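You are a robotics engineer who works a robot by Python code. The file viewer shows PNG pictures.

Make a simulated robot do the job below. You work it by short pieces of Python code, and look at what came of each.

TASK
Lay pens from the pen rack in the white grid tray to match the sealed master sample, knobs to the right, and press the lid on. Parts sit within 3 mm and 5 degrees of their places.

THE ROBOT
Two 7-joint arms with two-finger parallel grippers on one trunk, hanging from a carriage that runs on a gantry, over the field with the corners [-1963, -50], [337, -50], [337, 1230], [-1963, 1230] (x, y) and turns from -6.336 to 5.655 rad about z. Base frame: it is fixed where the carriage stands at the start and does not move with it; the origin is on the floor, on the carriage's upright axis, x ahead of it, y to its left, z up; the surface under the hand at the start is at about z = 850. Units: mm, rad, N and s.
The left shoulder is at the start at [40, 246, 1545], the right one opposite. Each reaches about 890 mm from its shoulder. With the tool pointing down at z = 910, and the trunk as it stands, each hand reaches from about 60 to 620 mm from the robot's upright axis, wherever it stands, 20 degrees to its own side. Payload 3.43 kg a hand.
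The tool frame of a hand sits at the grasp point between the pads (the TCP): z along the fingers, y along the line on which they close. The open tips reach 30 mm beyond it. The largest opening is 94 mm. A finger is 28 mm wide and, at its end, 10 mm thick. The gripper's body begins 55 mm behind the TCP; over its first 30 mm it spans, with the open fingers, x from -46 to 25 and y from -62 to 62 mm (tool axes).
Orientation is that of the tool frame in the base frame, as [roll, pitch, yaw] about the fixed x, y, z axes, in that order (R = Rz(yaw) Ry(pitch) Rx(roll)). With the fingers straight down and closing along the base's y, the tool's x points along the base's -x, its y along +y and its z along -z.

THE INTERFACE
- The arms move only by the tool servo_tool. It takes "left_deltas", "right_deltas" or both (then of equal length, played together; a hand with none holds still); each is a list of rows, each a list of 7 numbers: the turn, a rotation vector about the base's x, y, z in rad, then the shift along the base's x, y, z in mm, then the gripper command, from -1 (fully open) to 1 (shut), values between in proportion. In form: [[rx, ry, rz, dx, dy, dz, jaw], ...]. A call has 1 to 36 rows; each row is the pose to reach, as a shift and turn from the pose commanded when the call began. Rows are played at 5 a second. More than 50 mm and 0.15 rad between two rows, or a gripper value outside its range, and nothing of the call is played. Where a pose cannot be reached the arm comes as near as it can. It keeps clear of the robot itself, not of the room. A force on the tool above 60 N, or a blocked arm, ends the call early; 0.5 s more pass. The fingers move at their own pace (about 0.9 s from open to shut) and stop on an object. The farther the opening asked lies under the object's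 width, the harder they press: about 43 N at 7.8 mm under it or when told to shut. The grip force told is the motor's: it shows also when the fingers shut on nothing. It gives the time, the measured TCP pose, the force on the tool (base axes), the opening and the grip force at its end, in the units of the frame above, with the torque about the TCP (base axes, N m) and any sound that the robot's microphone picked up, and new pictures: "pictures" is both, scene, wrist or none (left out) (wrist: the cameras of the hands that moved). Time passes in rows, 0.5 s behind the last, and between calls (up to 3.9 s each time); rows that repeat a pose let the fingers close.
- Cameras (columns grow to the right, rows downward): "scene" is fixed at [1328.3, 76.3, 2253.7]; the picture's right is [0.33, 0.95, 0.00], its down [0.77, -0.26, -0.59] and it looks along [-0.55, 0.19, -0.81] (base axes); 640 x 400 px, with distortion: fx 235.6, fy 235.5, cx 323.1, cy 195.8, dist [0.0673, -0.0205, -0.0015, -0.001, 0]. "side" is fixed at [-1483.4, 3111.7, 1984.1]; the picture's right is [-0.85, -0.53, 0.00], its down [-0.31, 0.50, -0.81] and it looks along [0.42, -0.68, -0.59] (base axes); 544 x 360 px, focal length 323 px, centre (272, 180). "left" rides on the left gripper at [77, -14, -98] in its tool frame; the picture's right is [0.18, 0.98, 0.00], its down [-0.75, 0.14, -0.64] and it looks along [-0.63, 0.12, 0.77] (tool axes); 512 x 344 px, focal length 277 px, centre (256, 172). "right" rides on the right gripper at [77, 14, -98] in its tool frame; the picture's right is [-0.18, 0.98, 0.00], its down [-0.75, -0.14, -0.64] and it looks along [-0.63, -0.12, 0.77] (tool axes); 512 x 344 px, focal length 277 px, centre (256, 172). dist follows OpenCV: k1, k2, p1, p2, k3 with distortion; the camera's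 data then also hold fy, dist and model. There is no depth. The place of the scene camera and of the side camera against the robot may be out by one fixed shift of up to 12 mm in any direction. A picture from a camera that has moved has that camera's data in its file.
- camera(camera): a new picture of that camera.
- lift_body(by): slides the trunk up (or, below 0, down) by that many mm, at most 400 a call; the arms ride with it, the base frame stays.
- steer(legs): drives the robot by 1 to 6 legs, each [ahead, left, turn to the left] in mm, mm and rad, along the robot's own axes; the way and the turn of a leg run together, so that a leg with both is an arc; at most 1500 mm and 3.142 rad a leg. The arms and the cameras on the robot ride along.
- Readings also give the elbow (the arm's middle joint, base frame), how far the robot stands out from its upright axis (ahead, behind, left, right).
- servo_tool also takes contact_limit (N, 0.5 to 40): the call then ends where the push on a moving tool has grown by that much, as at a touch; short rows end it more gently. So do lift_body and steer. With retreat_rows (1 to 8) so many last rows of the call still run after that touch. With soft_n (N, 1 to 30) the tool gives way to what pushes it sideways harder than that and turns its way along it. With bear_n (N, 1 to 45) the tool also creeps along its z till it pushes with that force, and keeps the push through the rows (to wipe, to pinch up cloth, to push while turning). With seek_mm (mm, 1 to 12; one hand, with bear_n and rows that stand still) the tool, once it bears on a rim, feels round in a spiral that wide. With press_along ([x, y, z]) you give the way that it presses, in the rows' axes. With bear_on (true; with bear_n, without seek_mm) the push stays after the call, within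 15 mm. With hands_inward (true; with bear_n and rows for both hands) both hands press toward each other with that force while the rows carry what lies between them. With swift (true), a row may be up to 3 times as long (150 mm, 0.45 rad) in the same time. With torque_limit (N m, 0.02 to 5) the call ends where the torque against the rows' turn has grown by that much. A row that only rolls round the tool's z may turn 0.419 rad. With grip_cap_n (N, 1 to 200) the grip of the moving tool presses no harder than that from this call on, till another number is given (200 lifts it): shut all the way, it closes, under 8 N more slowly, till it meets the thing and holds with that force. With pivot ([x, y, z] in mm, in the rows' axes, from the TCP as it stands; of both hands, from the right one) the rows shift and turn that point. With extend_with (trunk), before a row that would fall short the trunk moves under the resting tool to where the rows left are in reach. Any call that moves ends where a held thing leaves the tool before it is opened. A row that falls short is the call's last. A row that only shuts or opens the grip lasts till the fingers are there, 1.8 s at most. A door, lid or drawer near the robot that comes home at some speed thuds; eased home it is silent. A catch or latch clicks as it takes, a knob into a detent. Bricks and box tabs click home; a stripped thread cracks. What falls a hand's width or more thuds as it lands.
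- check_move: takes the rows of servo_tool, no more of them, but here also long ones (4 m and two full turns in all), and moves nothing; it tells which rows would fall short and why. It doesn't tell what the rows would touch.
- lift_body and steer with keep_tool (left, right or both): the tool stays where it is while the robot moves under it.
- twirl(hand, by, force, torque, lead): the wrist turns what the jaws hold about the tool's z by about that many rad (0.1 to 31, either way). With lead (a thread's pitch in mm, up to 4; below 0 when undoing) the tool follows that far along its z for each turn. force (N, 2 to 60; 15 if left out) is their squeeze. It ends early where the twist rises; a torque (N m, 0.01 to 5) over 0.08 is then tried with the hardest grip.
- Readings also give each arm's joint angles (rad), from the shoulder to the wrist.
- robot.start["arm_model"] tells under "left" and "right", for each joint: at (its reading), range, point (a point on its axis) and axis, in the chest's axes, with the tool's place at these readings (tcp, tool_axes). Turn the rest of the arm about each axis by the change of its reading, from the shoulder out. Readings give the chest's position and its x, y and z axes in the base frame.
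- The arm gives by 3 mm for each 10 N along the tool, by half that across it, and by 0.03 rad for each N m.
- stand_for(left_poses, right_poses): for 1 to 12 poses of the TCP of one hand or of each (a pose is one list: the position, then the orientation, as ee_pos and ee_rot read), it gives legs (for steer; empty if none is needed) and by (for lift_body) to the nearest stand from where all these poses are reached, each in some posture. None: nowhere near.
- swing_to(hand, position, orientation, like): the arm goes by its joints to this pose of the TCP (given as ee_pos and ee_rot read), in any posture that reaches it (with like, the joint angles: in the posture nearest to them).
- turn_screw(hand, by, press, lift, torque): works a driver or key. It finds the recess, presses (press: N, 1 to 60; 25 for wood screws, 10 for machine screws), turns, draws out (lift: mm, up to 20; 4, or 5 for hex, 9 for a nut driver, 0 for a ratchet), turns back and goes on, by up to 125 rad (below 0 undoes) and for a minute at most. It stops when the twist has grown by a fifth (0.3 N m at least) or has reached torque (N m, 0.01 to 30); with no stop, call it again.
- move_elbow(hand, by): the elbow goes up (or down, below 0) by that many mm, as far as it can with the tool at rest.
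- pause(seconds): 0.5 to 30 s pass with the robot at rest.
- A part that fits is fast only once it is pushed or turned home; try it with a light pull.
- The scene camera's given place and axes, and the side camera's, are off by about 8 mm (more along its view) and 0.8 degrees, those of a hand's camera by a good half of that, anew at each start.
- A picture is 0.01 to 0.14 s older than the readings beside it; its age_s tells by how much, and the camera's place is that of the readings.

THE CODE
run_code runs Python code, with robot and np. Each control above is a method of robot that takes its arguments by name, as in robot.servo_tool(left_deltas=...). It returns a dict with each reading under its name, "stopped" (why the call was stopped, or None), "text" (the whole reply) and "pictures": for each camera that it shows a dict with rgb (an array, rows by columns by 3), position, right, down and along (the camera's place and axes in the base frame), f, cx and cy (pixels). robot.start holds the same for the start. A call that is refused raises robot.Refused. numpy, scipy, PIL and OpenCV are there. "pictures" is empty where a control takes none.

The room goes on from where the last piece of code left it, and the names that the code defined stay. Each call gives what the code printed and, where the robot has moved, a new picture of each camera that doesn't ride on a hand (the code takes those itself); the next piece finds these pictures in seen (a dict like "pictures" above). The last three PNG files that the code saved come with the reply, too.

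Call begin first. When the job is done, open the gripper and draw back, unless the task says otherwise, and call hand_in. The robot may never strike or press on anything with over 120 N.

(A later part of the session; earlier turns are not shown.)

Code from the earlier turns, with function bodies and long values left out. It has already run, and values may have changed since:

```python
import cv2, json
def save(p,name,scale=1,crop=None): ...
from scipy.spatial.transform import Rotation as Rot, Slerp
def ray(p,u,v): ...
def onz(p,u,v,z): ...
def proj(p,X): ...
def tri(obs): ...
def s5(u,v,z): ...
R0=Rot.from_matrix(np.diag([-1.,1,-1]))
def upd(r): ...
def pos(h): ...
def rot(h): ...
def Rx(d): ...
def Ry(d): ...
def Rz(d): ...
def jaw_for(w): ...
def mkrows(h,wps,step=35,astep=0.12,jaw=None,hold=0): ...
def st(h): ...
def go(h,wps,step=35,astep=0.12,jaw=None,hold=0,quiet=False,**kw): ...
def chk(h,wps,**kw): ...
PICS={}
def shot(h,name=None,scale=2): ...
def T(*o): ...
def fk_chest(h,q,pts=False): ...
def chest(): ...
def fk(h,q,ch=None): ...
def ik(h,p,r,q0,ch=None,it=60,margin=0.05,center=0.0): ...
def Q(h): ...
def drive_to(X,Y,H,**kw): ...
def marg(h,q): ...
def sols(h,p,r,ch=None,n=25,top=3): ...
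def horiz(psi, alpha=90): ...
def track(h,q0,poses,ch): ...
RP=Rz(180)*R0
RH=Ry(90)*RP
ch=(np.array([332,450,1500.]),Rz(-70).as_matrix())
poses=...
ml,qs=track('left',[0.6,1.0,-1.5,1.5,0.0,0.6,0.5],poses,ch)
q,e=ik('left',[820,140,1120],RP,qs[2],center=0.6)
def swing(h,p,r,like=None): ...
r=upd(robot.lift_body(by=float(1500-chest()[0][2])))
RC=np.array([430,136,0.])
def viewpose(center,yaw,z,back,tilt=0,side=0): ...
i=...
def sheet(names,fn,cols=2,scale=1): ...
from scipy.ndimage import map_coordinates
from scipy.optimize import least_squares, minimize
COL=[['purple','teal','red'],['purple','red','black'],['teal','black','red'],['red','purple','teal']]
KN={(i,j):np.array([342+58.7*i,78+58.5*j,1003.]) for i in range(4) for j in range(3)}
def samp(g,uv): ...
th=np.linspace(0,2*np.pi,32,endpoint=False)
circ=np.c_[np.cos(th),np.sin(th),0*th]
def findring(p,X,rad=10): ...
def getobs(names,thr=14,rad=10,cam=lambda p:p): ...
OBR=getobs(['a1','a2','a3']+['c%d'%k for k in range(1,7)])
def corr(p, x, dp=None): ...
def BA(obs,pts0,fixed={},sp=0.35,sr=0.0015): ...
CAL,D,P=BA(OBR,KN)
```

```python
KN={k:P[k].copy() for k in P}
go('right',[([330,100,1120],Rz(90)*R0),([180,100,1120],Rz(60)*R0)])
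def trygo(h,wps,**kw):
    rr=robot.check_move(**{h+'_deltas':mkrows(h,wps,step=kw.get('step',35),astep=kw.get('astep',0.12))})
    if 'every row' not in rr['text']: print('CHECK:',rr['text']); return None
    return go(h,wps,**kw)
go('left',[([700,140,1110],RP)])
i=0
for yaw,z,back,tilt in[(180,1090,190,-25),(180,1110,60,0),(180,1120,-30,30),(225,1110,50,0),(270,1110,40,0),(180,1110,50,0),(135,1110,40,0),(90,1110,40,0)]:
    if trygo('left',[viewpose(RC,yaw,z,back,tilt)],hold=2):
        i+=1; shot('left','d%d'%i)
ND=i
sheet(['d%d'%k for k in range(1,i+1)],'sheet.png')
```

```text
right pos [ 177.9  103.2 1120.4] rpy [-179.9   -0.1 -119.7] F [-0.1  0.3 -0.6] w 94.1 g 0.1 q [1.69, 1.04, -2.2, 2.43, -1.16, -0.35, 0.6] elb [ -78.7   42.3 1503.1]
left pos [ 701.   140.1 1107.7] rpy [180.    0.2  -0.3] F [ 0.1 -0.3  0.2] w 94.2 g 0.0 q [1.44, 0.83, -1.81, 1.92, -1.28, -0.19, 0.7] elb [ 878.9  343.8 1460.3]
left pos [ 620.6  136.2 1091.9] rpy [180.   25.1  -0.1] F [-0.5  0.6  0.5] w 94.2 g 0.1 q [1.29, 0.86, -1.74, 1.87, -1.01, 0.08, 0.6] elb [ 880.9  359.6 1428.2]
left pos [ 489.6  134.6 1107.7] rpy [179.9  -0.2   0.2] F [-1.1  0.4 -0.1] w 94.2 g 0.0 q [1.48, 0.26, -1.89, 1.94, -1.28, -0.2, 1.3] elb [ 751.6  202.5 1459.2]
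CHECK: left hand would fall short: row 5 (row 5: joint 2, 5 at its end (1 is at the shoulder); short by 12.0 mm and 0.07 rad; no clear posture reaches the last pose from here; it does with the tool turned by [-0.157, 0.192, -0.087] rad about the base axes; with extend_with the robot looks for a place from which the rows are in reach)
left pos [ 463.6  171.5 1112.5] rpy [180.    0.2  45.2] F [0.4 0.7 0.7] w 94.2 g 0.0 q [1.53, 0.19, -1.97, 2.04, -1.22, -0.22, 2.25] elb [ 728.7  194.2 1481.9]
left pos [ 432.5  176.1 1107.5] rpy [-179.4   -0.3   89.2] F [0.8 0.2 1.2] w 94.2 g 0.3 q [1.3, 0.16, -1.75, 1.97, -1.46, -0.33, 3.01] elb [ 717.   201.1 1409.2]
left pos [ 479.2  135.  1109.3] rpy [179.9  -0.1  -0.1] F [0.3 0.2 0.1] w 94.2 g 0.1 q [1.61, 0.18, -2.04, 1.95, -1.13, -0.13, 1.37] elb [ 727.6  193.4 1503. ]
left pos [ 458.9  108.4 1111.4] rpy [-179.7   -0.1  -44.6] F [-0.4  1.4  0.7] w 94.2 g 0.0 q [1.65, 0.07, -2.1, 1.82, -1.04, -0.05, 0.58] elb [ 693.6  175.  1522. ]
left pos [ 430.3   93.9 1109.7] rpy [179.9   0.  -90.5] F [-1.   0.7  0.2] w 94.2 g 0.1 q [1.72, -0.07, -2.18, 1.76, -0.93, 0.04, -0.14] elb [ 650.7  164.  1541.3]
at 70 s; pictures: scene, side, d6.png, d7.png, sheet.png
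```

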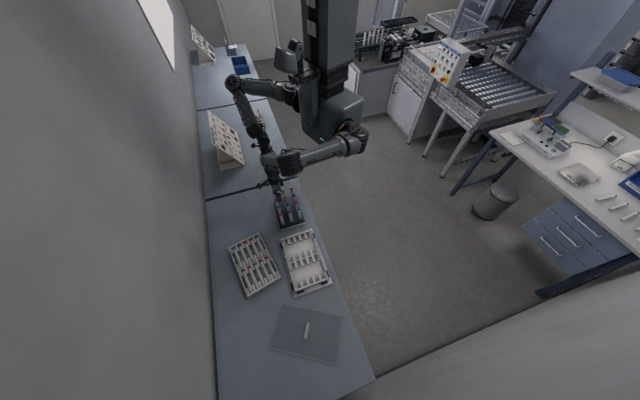

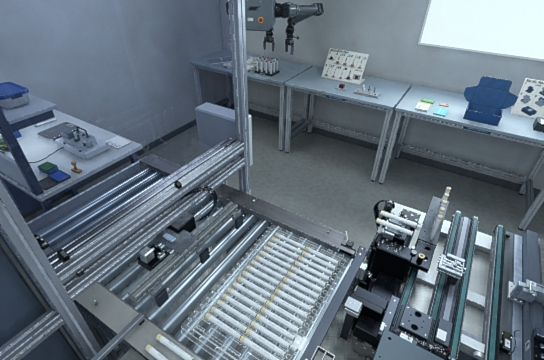

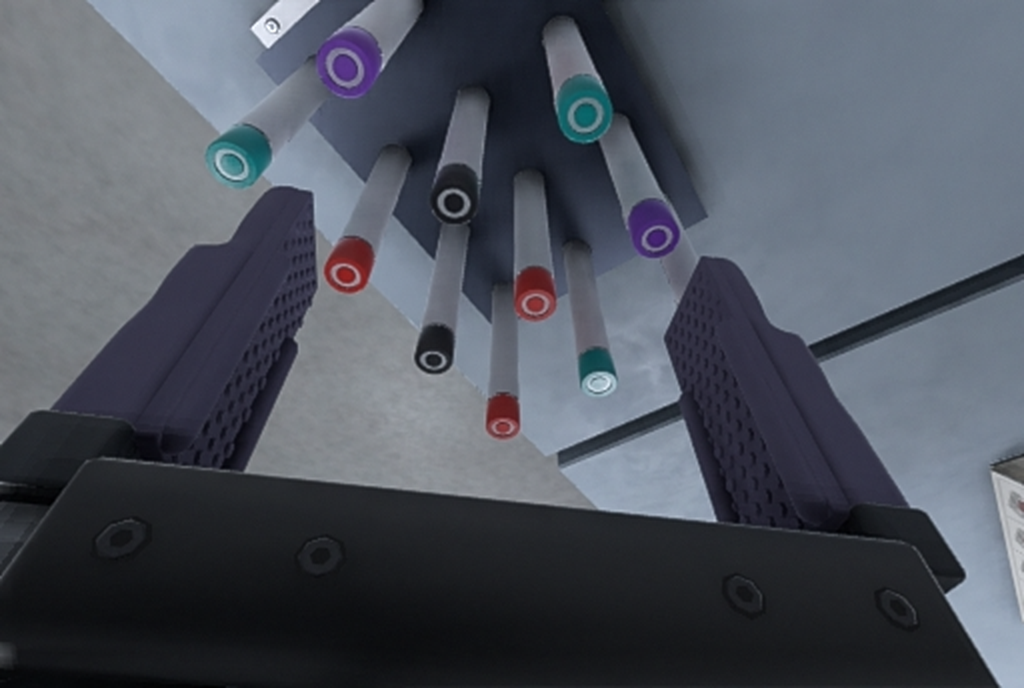

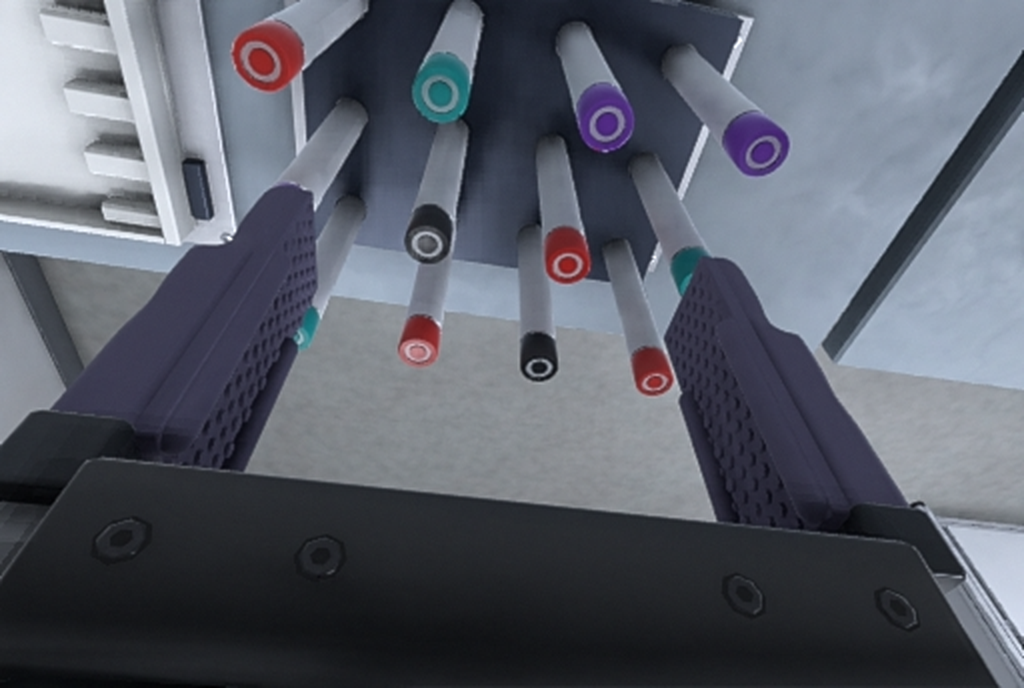

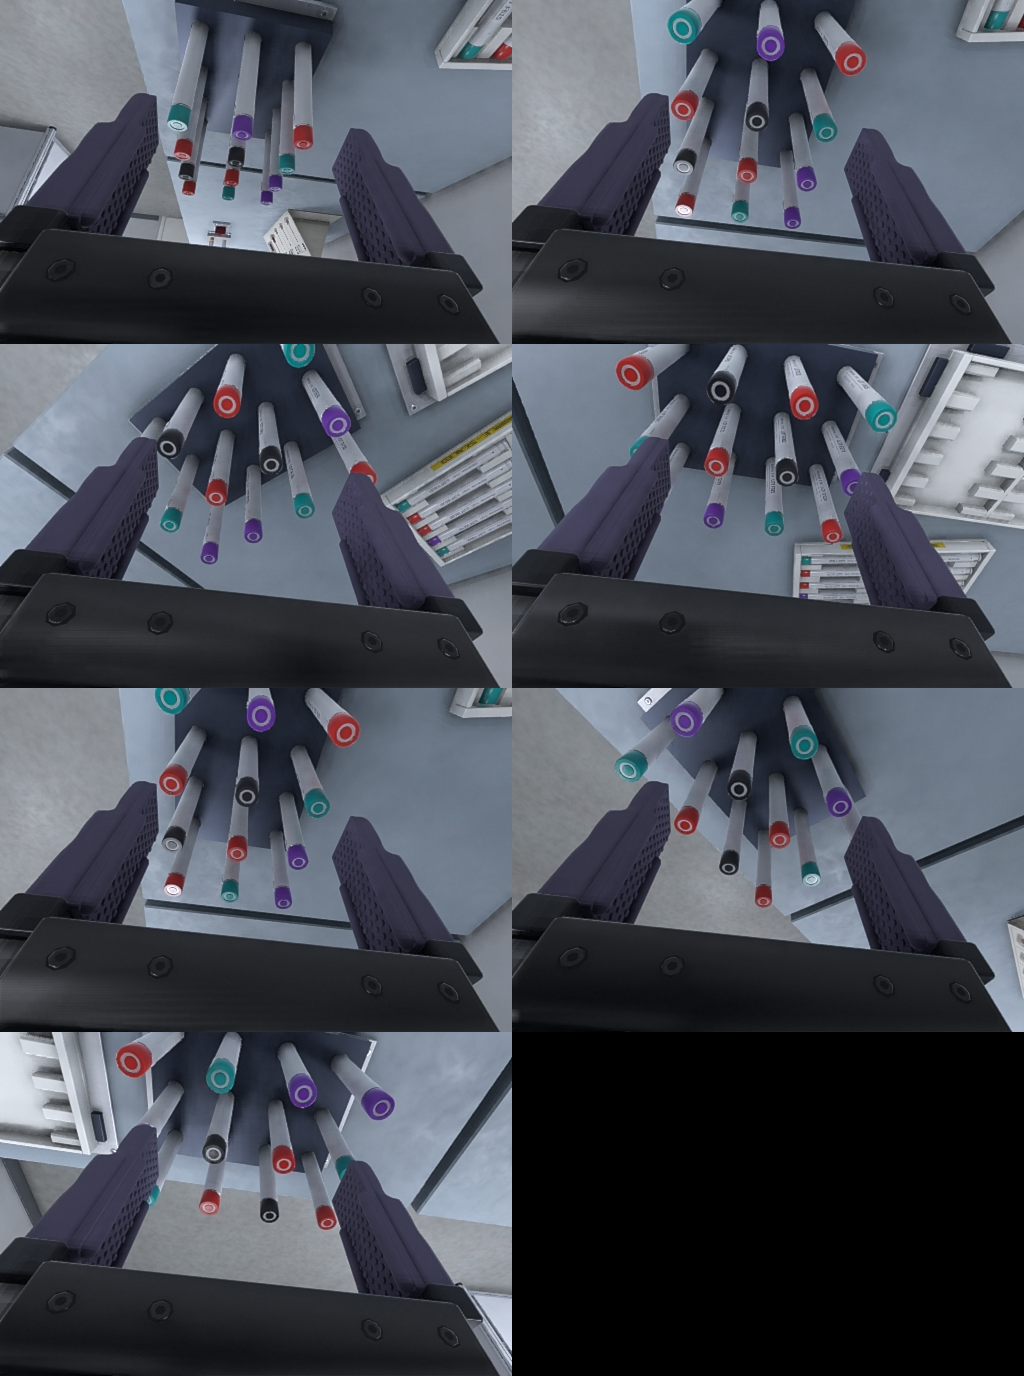

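```python
OBL=getobs(['d%d'%k for k in range(1,ND+1)],rad=9,thr=12)
OBL=[o for o in OBL if not(o[0]=='d1' and o[1][0]<2)]
print(len(OBL))
CAL,D,P=BA(OBR+OBL,KN)
for k in P: print(k,COL[k[0]][k[1]],P[k])
for n in D: print(n,D[n][:3],np.round(np.degrees(D[n][3:]),2).tolist())
def cam(n,useD=False):
    p=PICS[n] if isinstance(n,str) else n
    return corr(p,CAL[p['hand']],D.get(n) if (useD and isinstance(n,str)) else None)
def toolray(p,u,v):
    o,d=ray(cam(p),u,v); Ri=p['rot'].inv(); return Ri.apply(o-p['tcp']),Ri.apply(d)
for n,pts in[('c6',[(324,262),(362,342),(703,198),(701,290)]),('d7',[(313,193),(316,288),(701,257),(665,338)])]:
    for u,v in pts:
        o,d=toolray(PICS[n],u/2,v/2); yy=47*np.sign(u-512); print(n,u,v,o+d*(yy-o[1])/d[1],o+d*(30-o[2])/d[2])
go('left',[([520,140,1110],Rz(-45)*RP),([760,140,1100],RP)])
shot('left','e1')
go('left',[([730,138,1000],Ry(-15)*RP)],hold=2)
shot('left','e2')
go('left',[([880,138,1000],Ry(-15)*RP)],hold=2)
shot('left','e3')
```

```text
71
left shift [-0.4  2.6  8.1] turn deg [0.01, 0.08, 0.21] sd [0.65, 0.68, 1.79]
right shift [ 2.7 -0.5  5.4] turn deg [0.04, -0.27, 0.01] sd [0.65, 0.63, 1.83]
px err median 0.14 max 17.98 [('d7', (3, 1), 18.0), ('d7', (3, 2), 15.1)]
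(0, 0) purple [ 339.9   77.4 1002. ]
(0, 1) teal [ 340.   135.3 1001.8]
(0, 2) red [ 339.9  193.3 1001.8]
(1, 0) purple [ 397.9   77.5 1002.2]
(1, 1) red [ 397.8  135.4 1002.1]
(1, 2) black [ 397.7  193.4 1002.1]
(2, 0) teal [ 455.8   77.5 1002.2]
(2, 1) black [ 455.7  135.4 1002.2]
(2, 2) red [ 455.6  193.4 1002. ]
(3, 0) red [ 513.7   77.6 1002.3]
(3, 1) purple [ 513.6  135.5 1001.9]
(3, 2) teal [ 513.6  193.4 1001.8]
a1 [-0.5 -0.  -0.1] [-0.01, 0.12, 0.02]
a2 [ 0.1 -0.3 -0.3] [-0.04, -0.01, 0.01]
a3 [0.  0.  0.2] [0.01, -0.01, -0.01]
c1 [ 0.2 -0.2 -0.8] [-0.01, -0.01, -0.03]
c2 [-1.2  0.1  0.1] [0.0, 0.02, 0.08]
c3 [ 0.4 -0.1  1. ] [0.01, -0.04, -0.02]
c4 [-0.6  0.1 -0.2] [0.0, 0.05, 0.02]
c5 [-0.3 -1.2 -0.1] [-0.06, 0.03, -0.02]
c6 [-0.   0.5  0.5] [0.04, 0.06, -0.02]
d1 [-0.   0.2  0.1] [-0.0, 0.01, -0.02]
d2 [ 1.1  0.6 -0.1] [0.05, -0.03, -0.03]
d3 [ 0.2 -0.3 -0.3] [-0.03, -0.05, 0.05]
d4 [ 0.9 -0.1 -0.1] [0.01, -0.06, 0.01]
d5 [-0.3  0.3  0.3] [0.04, 0.04, 0.02]
d6 [ 0.4 -0.2 -0.3] [-0.06, -0.02, -0.03]
d7 [-0.2  0.2  0.6] [0.05, -0.03, -0.01]
c6 324 262 [ 14.3 -47.   29.9] [ 14.2 -47.1  30. ]
c6 362 342 [-12.9 -47.   30. ] [-12.9 -47.   30. ]
c6 703 198 [14.9 47.  29. ] [14.4 47.3 30. ]
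c6 701 290 [-10.4  47.   27.5] [-12.3  47.7  30. ]
d7 313 193 [ 13.3 -47.   30. ] [ 13.3 -47.   30. ]
d7 316 288 [-12.3 -47.   28.7] [-13.2 -47.4  30. ]
d7 701 257 [12.8 47.  31.5] [13.6 46.3 30. ]
d7 665 338 [-12.9  47.   30.5] [-12.5  46.8  30. ]
left pos [ 759.7  141.  1097.9] rpy [179.9   0.3   0.3] F [-0.4  0.  -0.6] w 94.2 g 0.0 q [1.64, 0.86, -2.15, 1.83, -1.04, -0.08, 0.59] elb [ 887.8  354.  1508.6]
left pos [ 728.2  136.9 1001.7] rpy [-179.9  -15.3   -0.2] F [ 0.1 -0.3  0.5] w 94.2 g 0.1 q [1.38, 0.56, -2.17, 1.65, -1.07, -0.4, 0.76] elb [ 828.4  277.9 1441.6]
left pos [ 883.6  137.9 1001.3] rpy [179.9 -15.    0.3] F [0.2 0.3 0.4] w 94.2 g 0.1 q [1.4, 0.8, -2.16, 1.44, -0.93, -0.28, 0.33] elb [ 873.2  342.9 1447.6]
at 76 s; pictures: scene, side, e1.png, e2.png, e3.png
```

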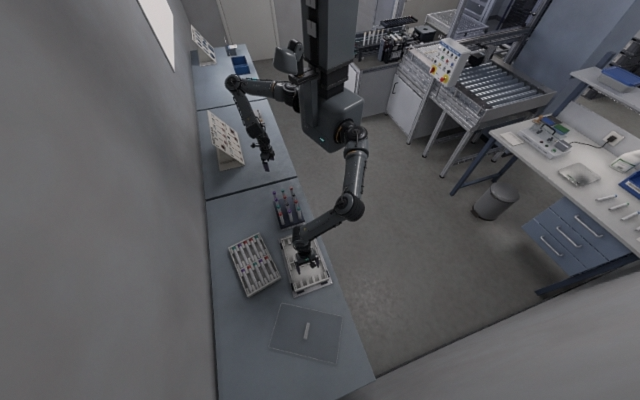

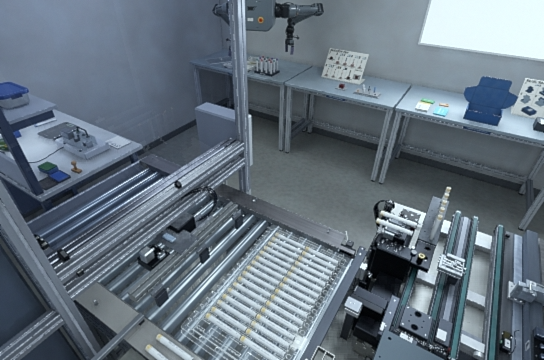

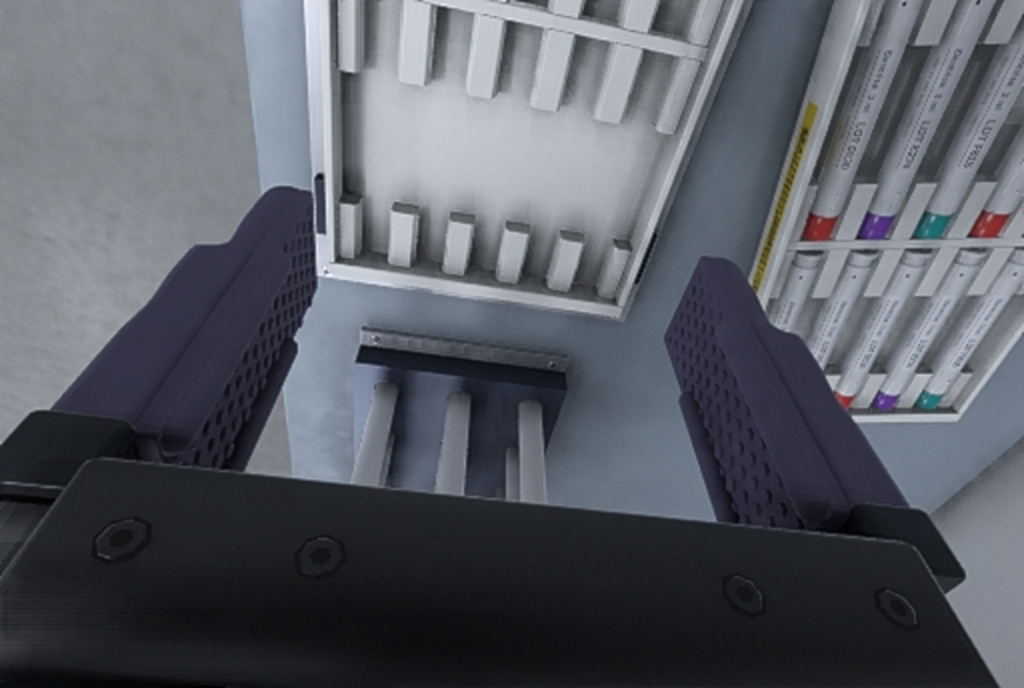

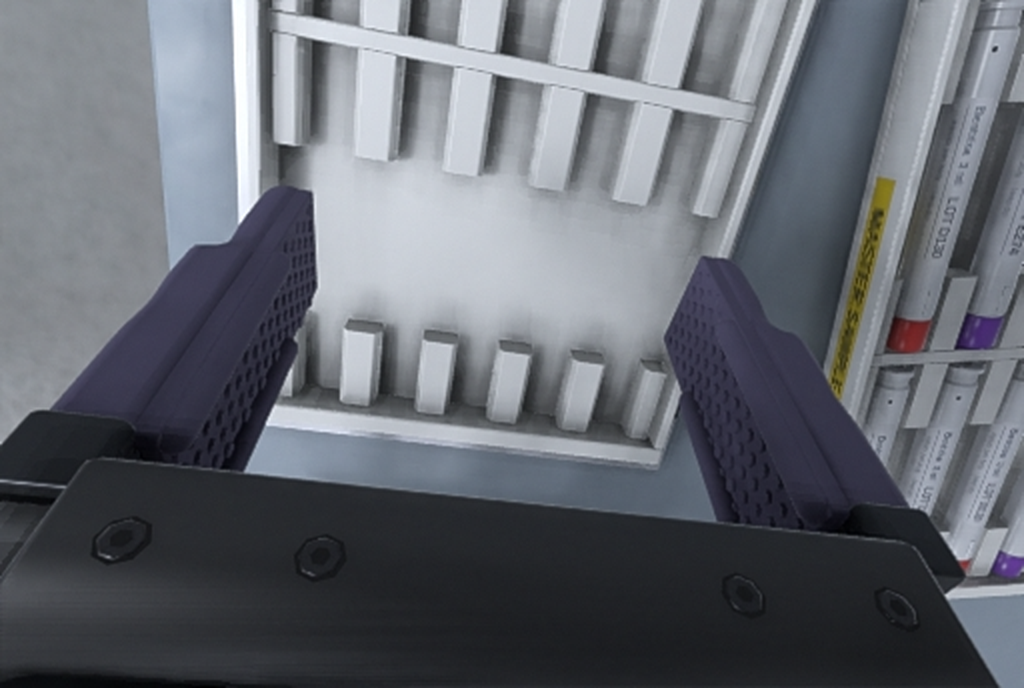

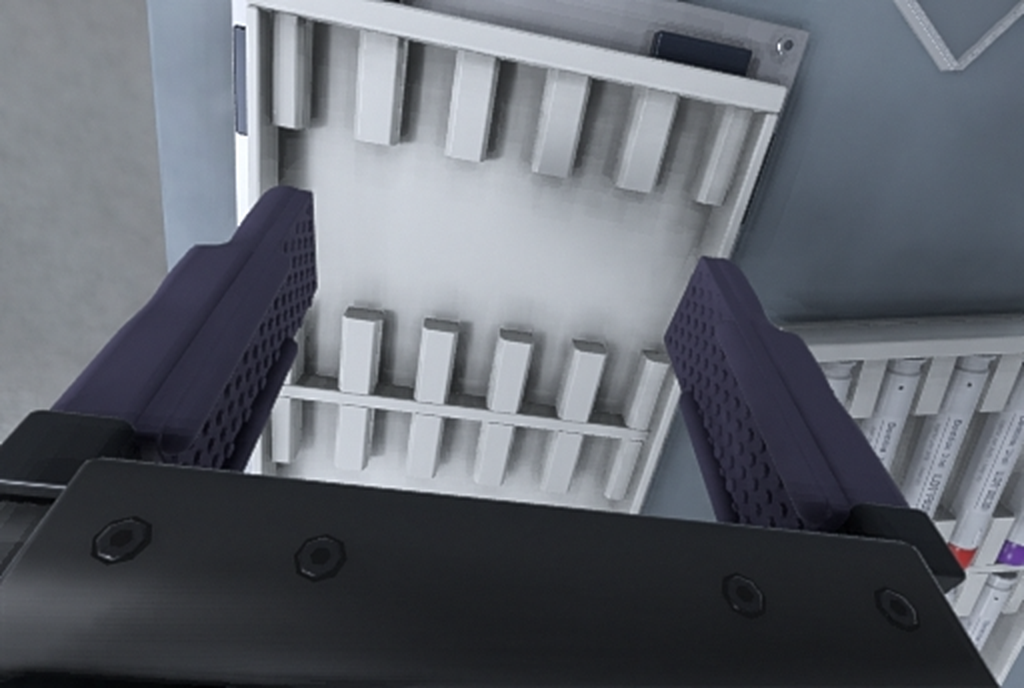

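```python
KN={k:P[k].copy() for k in P}
def T(*o): return tri([(cam(n),u/2,v/2) for n,u,v in o])
print('A mid r1',T(('t4',392,138),('e2',630,203),('t3',457,361),('e1',608,122)))
print('A mid r2',T(('t4',486,119),('e2',547,189),('t3',525,351),('e1',544,109)))
print('A mid r3',T(('t4',580,102),('e2',461,174),('t3',595,343),('e1',479,96)))
print('A mid r4',T(('t4',682,81),('e2',373,159),('t3',667,333),('e1',412,83)))
print('A end r1',T(('t3',420,226),('e2',586,358),('e1',572,237)))
print('A end r4',T(('t3',662,186),('e2',364,328),('e1',405,210)))
print('B mid r1',T(('t4',441,333),('e3',588,348),('t2',477,322)))
print('B mid r4',T(('t4',686,296),('e3',362,316),('t2',642,297)))
print('B end r1',T(('t4',480,455),('e3',635,190),('t2',501,412)))
print('B end r4',T(('t4',689,428),('e3',376,143),('t2',649,393)))
print('rim -x-y',T(('t3',283,160),('e2',660,468),('e1',625,319)))
print('rim +x-y',T(('t2',455,477),('e3',781,112),('t1',543,462)))
print('rim +x+y',T(('t2',719,446),('e3',248,2)))
print('rim -x+y',T(('t3',785,66),('e1',327,275)))
print('divider -y end',T(('t4',325,259),('e2',752,114),('t3',405,441),('e3',641,436)))
print('divider +y end',T(('t4',792,183),('e2',273,23)))
def ortho(p,x0,x1,y0,y1,z,s=4,grid=10):
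    xs=np.arange(x0,x1,1/s)+.5/s; ys=np.arange(y1,y0,-1/s)-.5/s
    X,Y=np.meshgrid(xs,ys); uv=proj(p,np.c_[X.ravel(),Y.ravel(),np.full(X.size,z)]).reshape(*X.shape,2).astype(np.float32)-.5
    im=cv2.remap(p['rgb'],uv[...,0],uv[...,1],cv2.INTER_CUBIC)
    if grid:
        for x in range(int(np.ceil(x0/grid)*grid),int(x1),grid):
            u=int((x-x0)*s); cv2.line(im,(u,0),(u,8),(255,0,0),1)
            if x%(2*grid)==0: cv2.putText(im,str(x),(u-14,22),0,0.4,(255,0,0),1)
        for y in range(int(np.ceil(y0/grid)*grid),int(y1),grid):
            v=int((y1-y)*s); cv2.line(im,(0,v),(8,v),(255,0,0),1)
            if y%(2*grid)==0: cv2.putText(im,str(y),(10,v+4),0,0.4,(255,0,0),1)
    return im
```

```text
A mid r1 (array([744.7,  80.8, 869.2]), [1.5, 0.8, 1.8, 1.6])
A mid r2 (array([744.5, 117.3, 868.3]), [1.5, 0.9, 1.4, 1.3])
A mid r3 (array([744.8, 153.4, 869. ]), [1.6, 0.3, 1.2, 1.1])
A mid r4 (array([744.7, 189.8, 868.7]), [1.3, 0.5, 0.9, 1.0])
A end r1 (array([669.5,  82. , 869.7]), [0.2, 0.4, 0.5])
A end r4 (array([669.3, 189.1, 870.4]), [1.3, 1.1, 0.5])
B mid r1 (array([830.7,  80.6, 870.7]), [1.5, 1.8, 0.4])
B mid r4 (array([830.6, 188.4, 871.2]), [0.3, 0.4, 0.2])
B end r1 (array([906. ,  80.9, 869.9]), [0.3, 0.8, 0.6])
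B end r4 (array([905.9, 188.2, 869.7]), [0.8, 0.4, 0.8])
rim -x-y (array([628. ,  38.9, 892.6]), [2.6, 0.6, 2.8])
rim +x-y (array([945.3,  39.6, 889.1]), [0.2, 0.3, 0.2])
rim +x+y (array([945. , 230.1, 890.2]), [0.2, 0.2])
rim -x+y (array([627.4, 230.9, 893.2]), [0.8, 0.8])
divider -y end (array([787.4,  42.5, 874.2]), [1.8, 0.5, 0.5, 1.8])
divider +y end (array([786.7, 225.8, 878.9]), [0.3, 0.3])
at 76 s; pictures: none, as the robot has not moved
```

```python
go('left',[([880,138,1000],RP)],quiet=True)
trygo('left',[([800,110,1010],Rz(-45)*RP),([788,135,1010],Rz(-90)*RP)],hold=3); shot('left','f1')
trygo('left',[([650,135,1010],Rz(-90)*RP)],hold=3); shot('left','f2')
trygo('left',[([925,135,1010],Rz(-90)*RP)],hold=3); shot('left','f3')
```

```text
left pos [ 786.7  136.  1010.4] rpy [-179.9   -0.3  -89.8] F [-0.3  0.3 -0.4] w 94.2 g 0.0 q [1.43, 0.8, -2.14, 1.58, -0.89, -0.11, -1.15] elb [ 874.2  339.8 1459.7]
left pos [ 652.3  135.3 1008.5] rpy [179.9   0.5 -89.8] F [ 0.8 -0.1 -0.3] w 94.2 g 0.1 q [1.35, 0.6, -2.06, 1.73, -0.99, -0.26, -0.83] elb [ 833.6  285.8 1433. ]
left pos [ 923.   134.7 1009.9] rpy [179.9   0.1 -90.1] F [ 0.5 -0.6 -0.2] w 94.2 g 0.0 q [1.42, 0.84, -2.17, 1.22, -0.86, 0.13, -1.47] elb [ 884.1  355.3 1455.9]
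at 84 s; pictures: scene, side, f1.png, f2.png, f3.png
```

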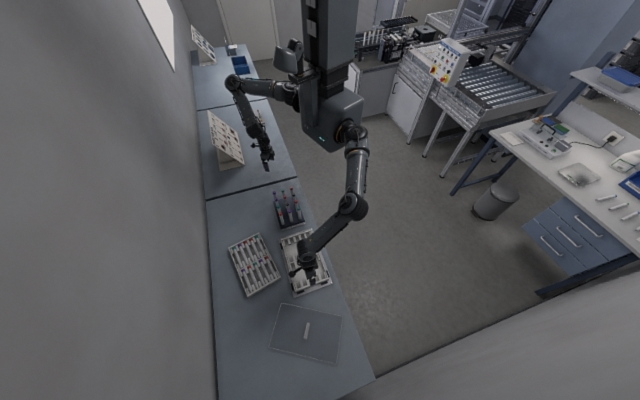

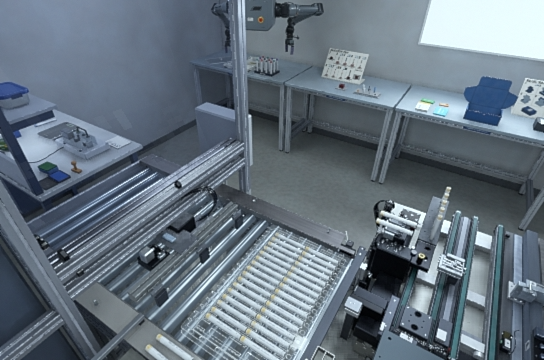

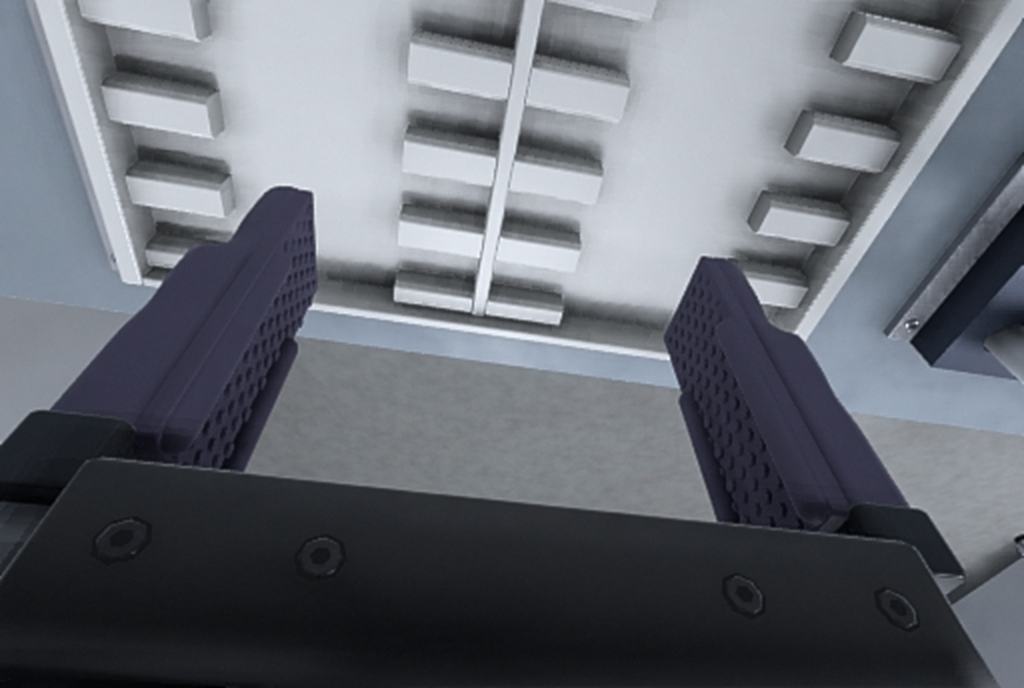

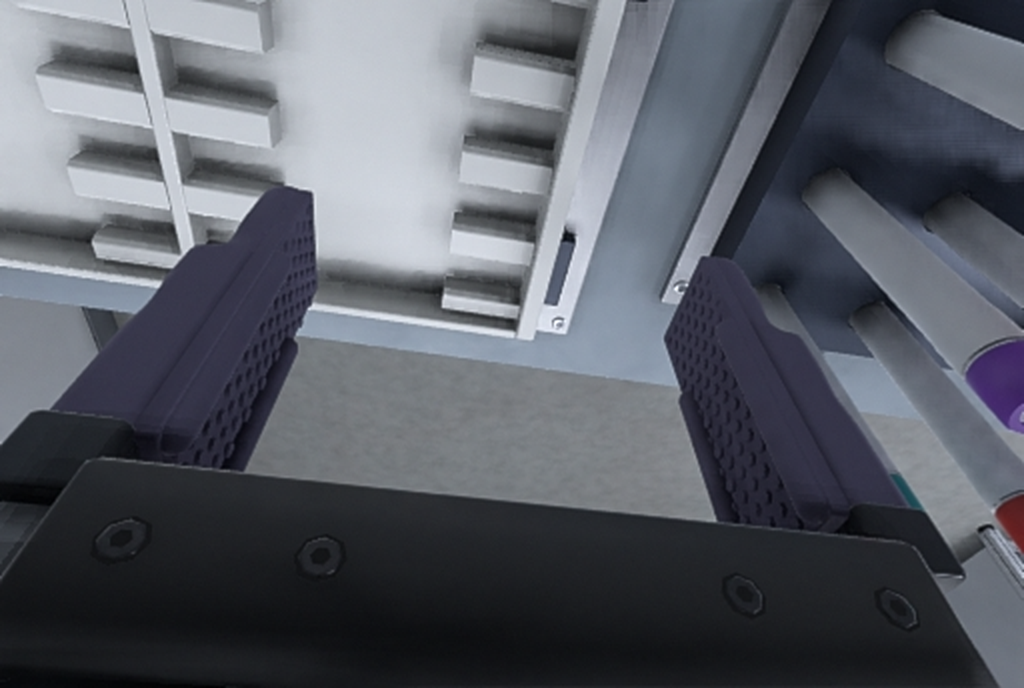

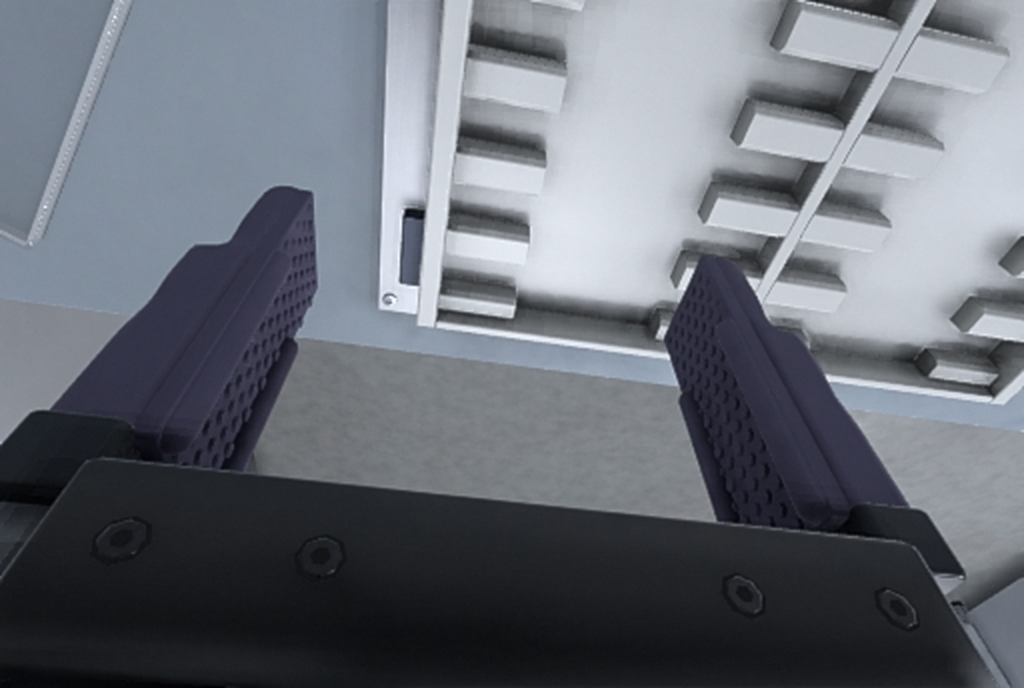

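```python
print('rim +x+y inner',T(('f1',141,284),('f3',436,327)))
print('rim +x+y outer',T(('f1',122,281),('f3',418,324)))
print('rim -x+y outer',T(('f2',533,340),('f3',1003,405)))
print('divider +y end',T(('f1',479,313),('f2',187,256)))
for n,z,pts in[('f1',877,[(473,312),(486,313),(526,0),(545,0)]),('f2',890,[(517,337),(533,340),(598,0),(628,0)]),('f3',890,[(418,324),(436,327),(446,0),(473,0)])]:
    print(n,[onz(cam(n),u/2,v/2,z) for u,v in pts])
a=np.hstack([ortho(cam('f2'),610,700,100,245,890,4),ortho(cam('f1'),735,840,100,245,877,4),ortho(cam('f3'),875,965,100,245,890,4)])
save(a,'o1.png')
save(ortho(cam('m2'),510,750,-300,-60,864,4),'o2.png')
save(np.hstack([ortho(cam('e2'),620,790,30,240,870,3),ortho(cam('e3'),790,960,30,240,870,3)]),'o3.png')
```

```text
rim +x+y inner (array([941.4, 232.6, 884.7]), [0.0, 0.0])
rim +x+y outer (array([950.4, 233.2, 883.6]), [0.1, 0.1])
rim -x+y outer (array([620. , 234.7, 881.3]), [0.2, 0.2])
divider +y end (array([785.1, 218.5, 881.8]), [3.5, 3.5])
f1 [array([787.8, 226.4, 877. ]), array([781.3, 225.8, 877. ]), array([788.2,  90.6, 877. ]), array([781.8,  89.4, 877. ])]
f2 [array([629.8, 226.9, 890. ]), array([621.8, 227.4, 890. ]), array([630.7,  83.6, 890. ]), array([621.1,  81.8, 890. ])]
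f3 [array([949.9, 228. , 890. ]), array([941.3, 228.3, 890. ]), array([950.3,  92.6, 890. ]), array([941.6,  91. , 890. ])]
at 84 s; pictures: o1.png, o2.png, o3.png
```

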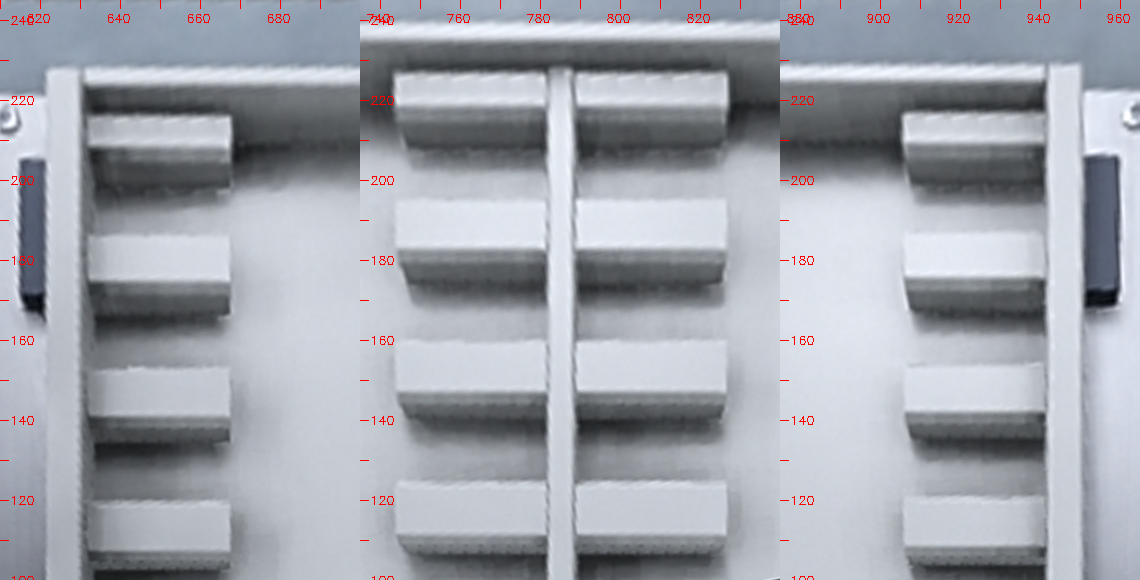

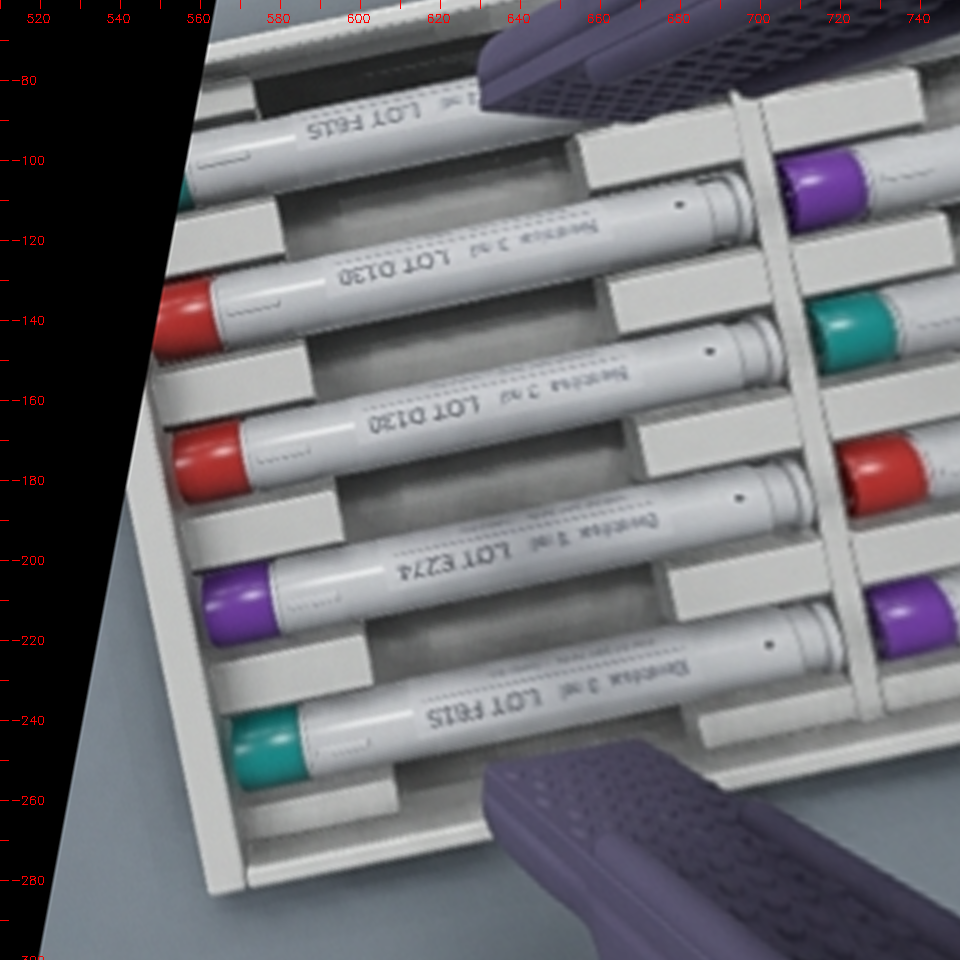

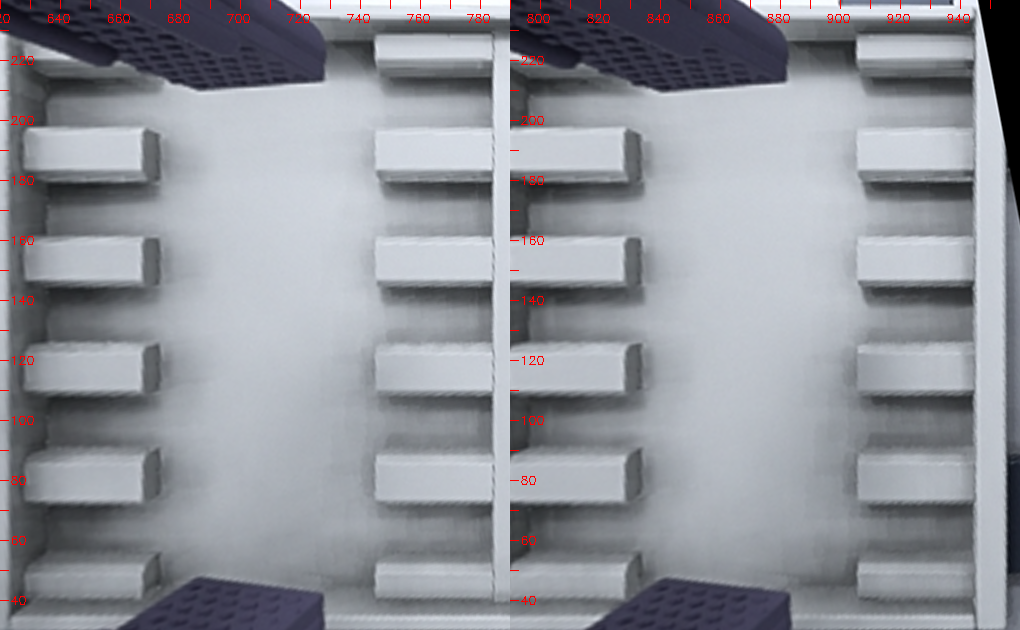

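```python
save(PICS['f3'],'z1.png',6,(0,80,170,240))
save(PICS['f3'],'z2.png',6,(320,115,490,275))
for u,v in[(274,187),(262,195),(229,243),(196,246),(55,410),(729,258),(741,268),(772,325),(800,337),(905,505)]:
    o,d=toolray(PICS['f3'],u/2,v/2); print(u,v,[o+d*(xx-o[0])/d[0] for xx in(13,9,0)])
# floor: foot of the ribs
def along_vertical(n,u,v,axis,val):
    o,d=ray(cam(n),u/2,v/2); return o+d*(val-o[axis])/d[axis]
print(along_vertical('e2',364,320,0,667.5),along_vertical('e2',364,329,0,667.5),along_vertical('e3',364,308,0,826.5),along_vertical('e3',364,317,0,826.5))
```

```text
274 187 [array([ 13. , -55.6,  30. ]), array([  9. , -58.5,  37.6]), array([  0. , -64.8,  54.9])]
262 195 [array([ 13. , -56.7,  25.3]), array([  9. , -59.6,  32.7]), array([  0. , -66.1,  49.3])]
229 243 [array([ 13. , -55.9,   4.4]), array([  9. , -58.7,  10.5]), array([  0. , -65.1,  24. ])]
196 246 [array([ 13. , -60.8,   1.7]), array([  9. , -64. ,   7.6]), array([  0. , -71. ,  20.8])]
55 410 [array([ 13. , -60.7, -40.3]), array([  9. , -63.9, -37.2]), array([  0. , -70.9, -30. ])]
729 258 [array([13. , 55.6, 32.1]), array([ 9. , 59.9, 39.9]), array([ 0. , 69.5, 57.5])]
741 268 [array([13. , 57.4, 27.9]), array([ 9. , 61.8, 35.4]), array([ 0. , 71.8, 52.4])]
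772 325 [array([13. , 56.8,  4.7]), array([ 9. , 61.1, 10.8]), array([-0. , 71. , 24.4])]
800 337 [array([13. , 62. ,  1.8]), array([ 9. , 66.8,  7.7]), array([ 0. , 77.4, 20.9])]
905 505 [array([ 13. ,  61.9, -39.7]), array([  9. ,  66.6, -36.5]), array([  0. ,  77.2, -29.3])]
[667.5 190.8 856. ] [667.5 188.8 866.3] [826.5 191.2 852.2] [826.5 189.1 862.9]
at 84 s; pictures: z1.png, z2.png
```

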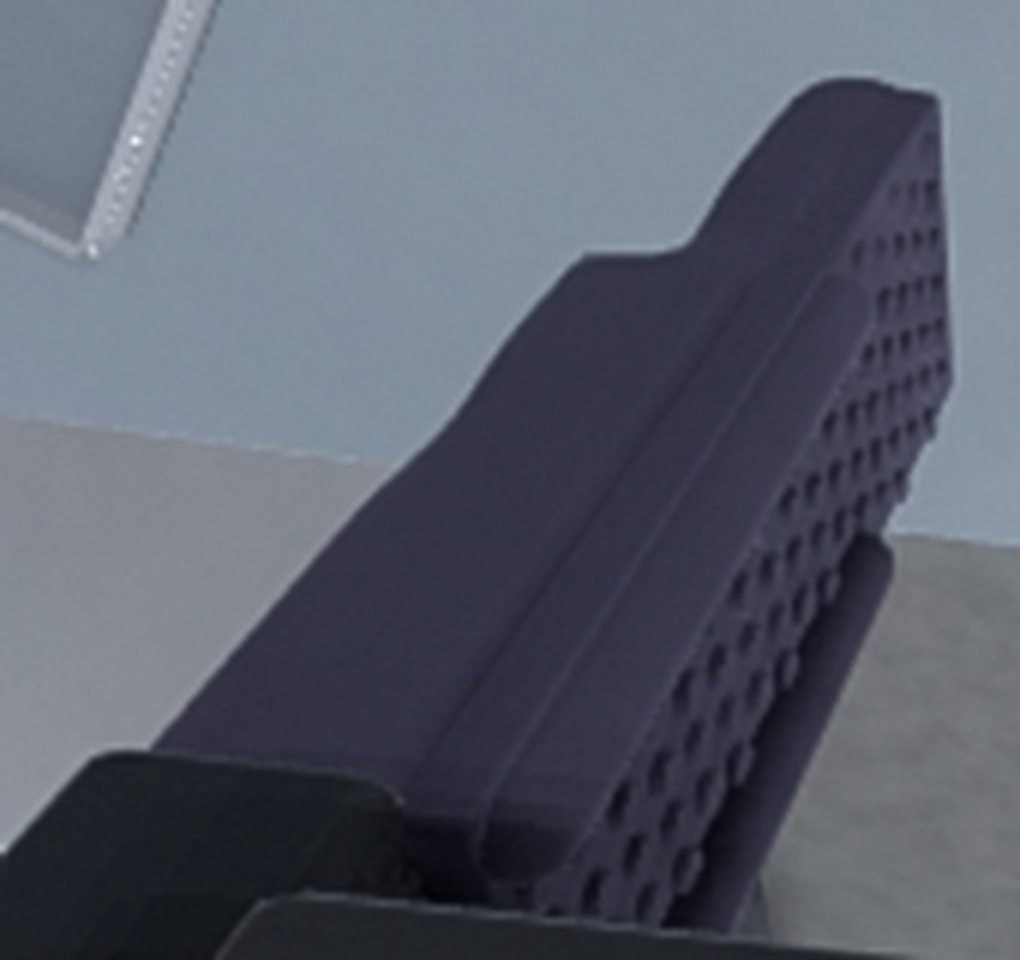

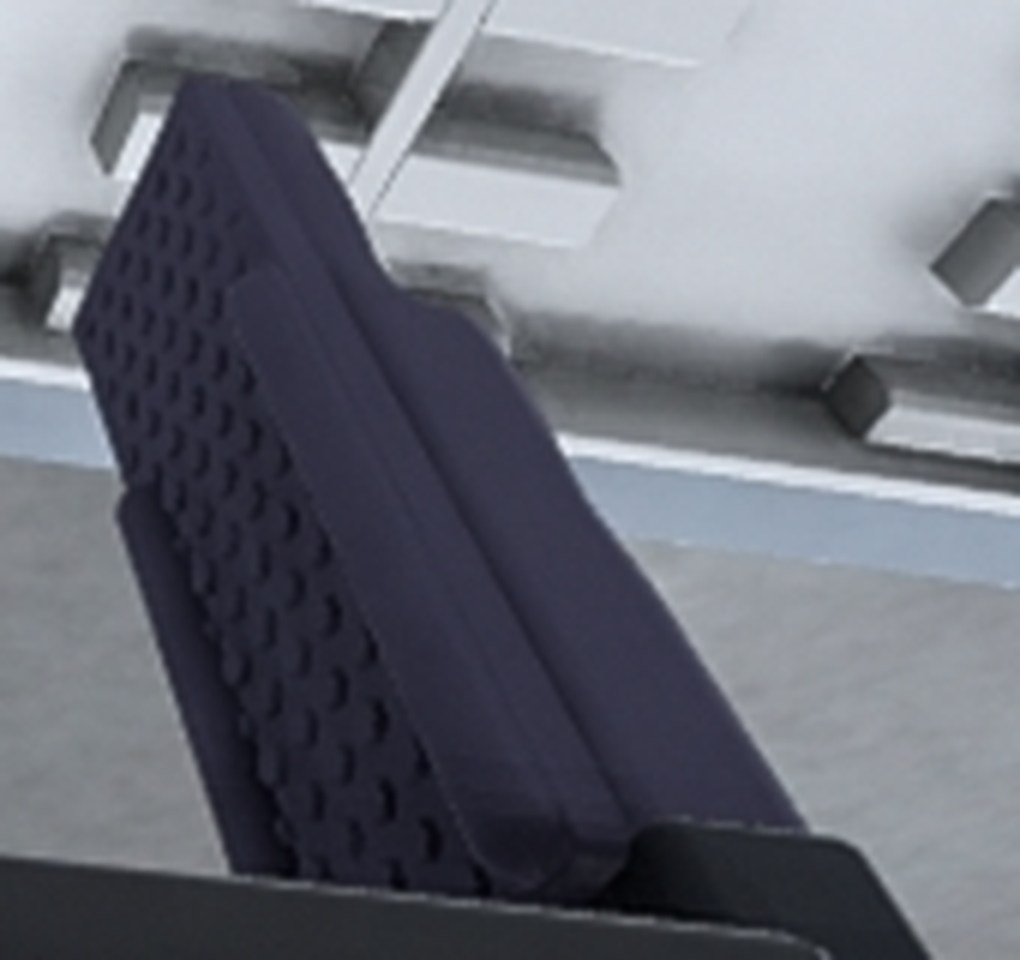

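```python
H=np.array([500,140,1100.]); GZ=23.
def settle(h,p,r,tol=0.6,n=3,**kw):
    for i in range(n):
        e=np.linalg.norm(pos(h)-p); a=(rot(h)*r.inv()).magnitude()
        if e<tol and a<0.004: break
        go(h,[(p,r)],hold=1,quiet=True,**kw)
    return pos(h)-p
trygo('left',[([820,140,1080],RP)],jaw=jaw_for(50))
trygo('left',[([730,140,1100],Ry(45)*RP),(H+[GZ+110,0,0],RH)],hold=1)
RK=Rz(90)*R0
k=(2,2); top=np.r_[KN[k][:2],1002.]
trygo('right',[([330,120,1100],RK),(top+[0,0,55],RK)],jaw=jaw_for(44),hold=1)
print(settle('right',top+[0,0,55],RK))
chk('right',[(top,RK),(top+[0,0,173],RK),(H+[0,0,75],R0)])
shot('right','g1'); shot('left','g2')
```

```text
left pos [ 820.9  140.  1081. ] rpy [179.9  -0.1  -0.2] F [ 0.   0.2 -0.2] w 50.1 g 0.1 q [1.38, 0.96, -1.84, 1.65, -1.16, -0.14, 0.31] elb [ 895.2  388.8 1463.5]
left pos [ 632.4  140.1 1100.5] rpy [160.1  90.  -20.3] F [-0.2  1.   0.7] w 50.1 g 0.1 q [0.95, 0.75, -1.66, 1.17, -0.85, 1.36, 0.06] elb [ 849.8  367.  1353.4]
right pos [ 455.5  191.5 1057.2] rpy [179.7   0.3 -90.2] F [ 0.   0.  -0.8] w 44.3 g 0.1 q [1.38, 0.01, -2.03, 1.84, -1.18, -0.3, 0.6] elb [ 255.2   24.2 1436.7]
[-1.3  0.   0.9]
every row is in reach
at 95 s; pictures: scene, side, g1.png, g2.png
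```

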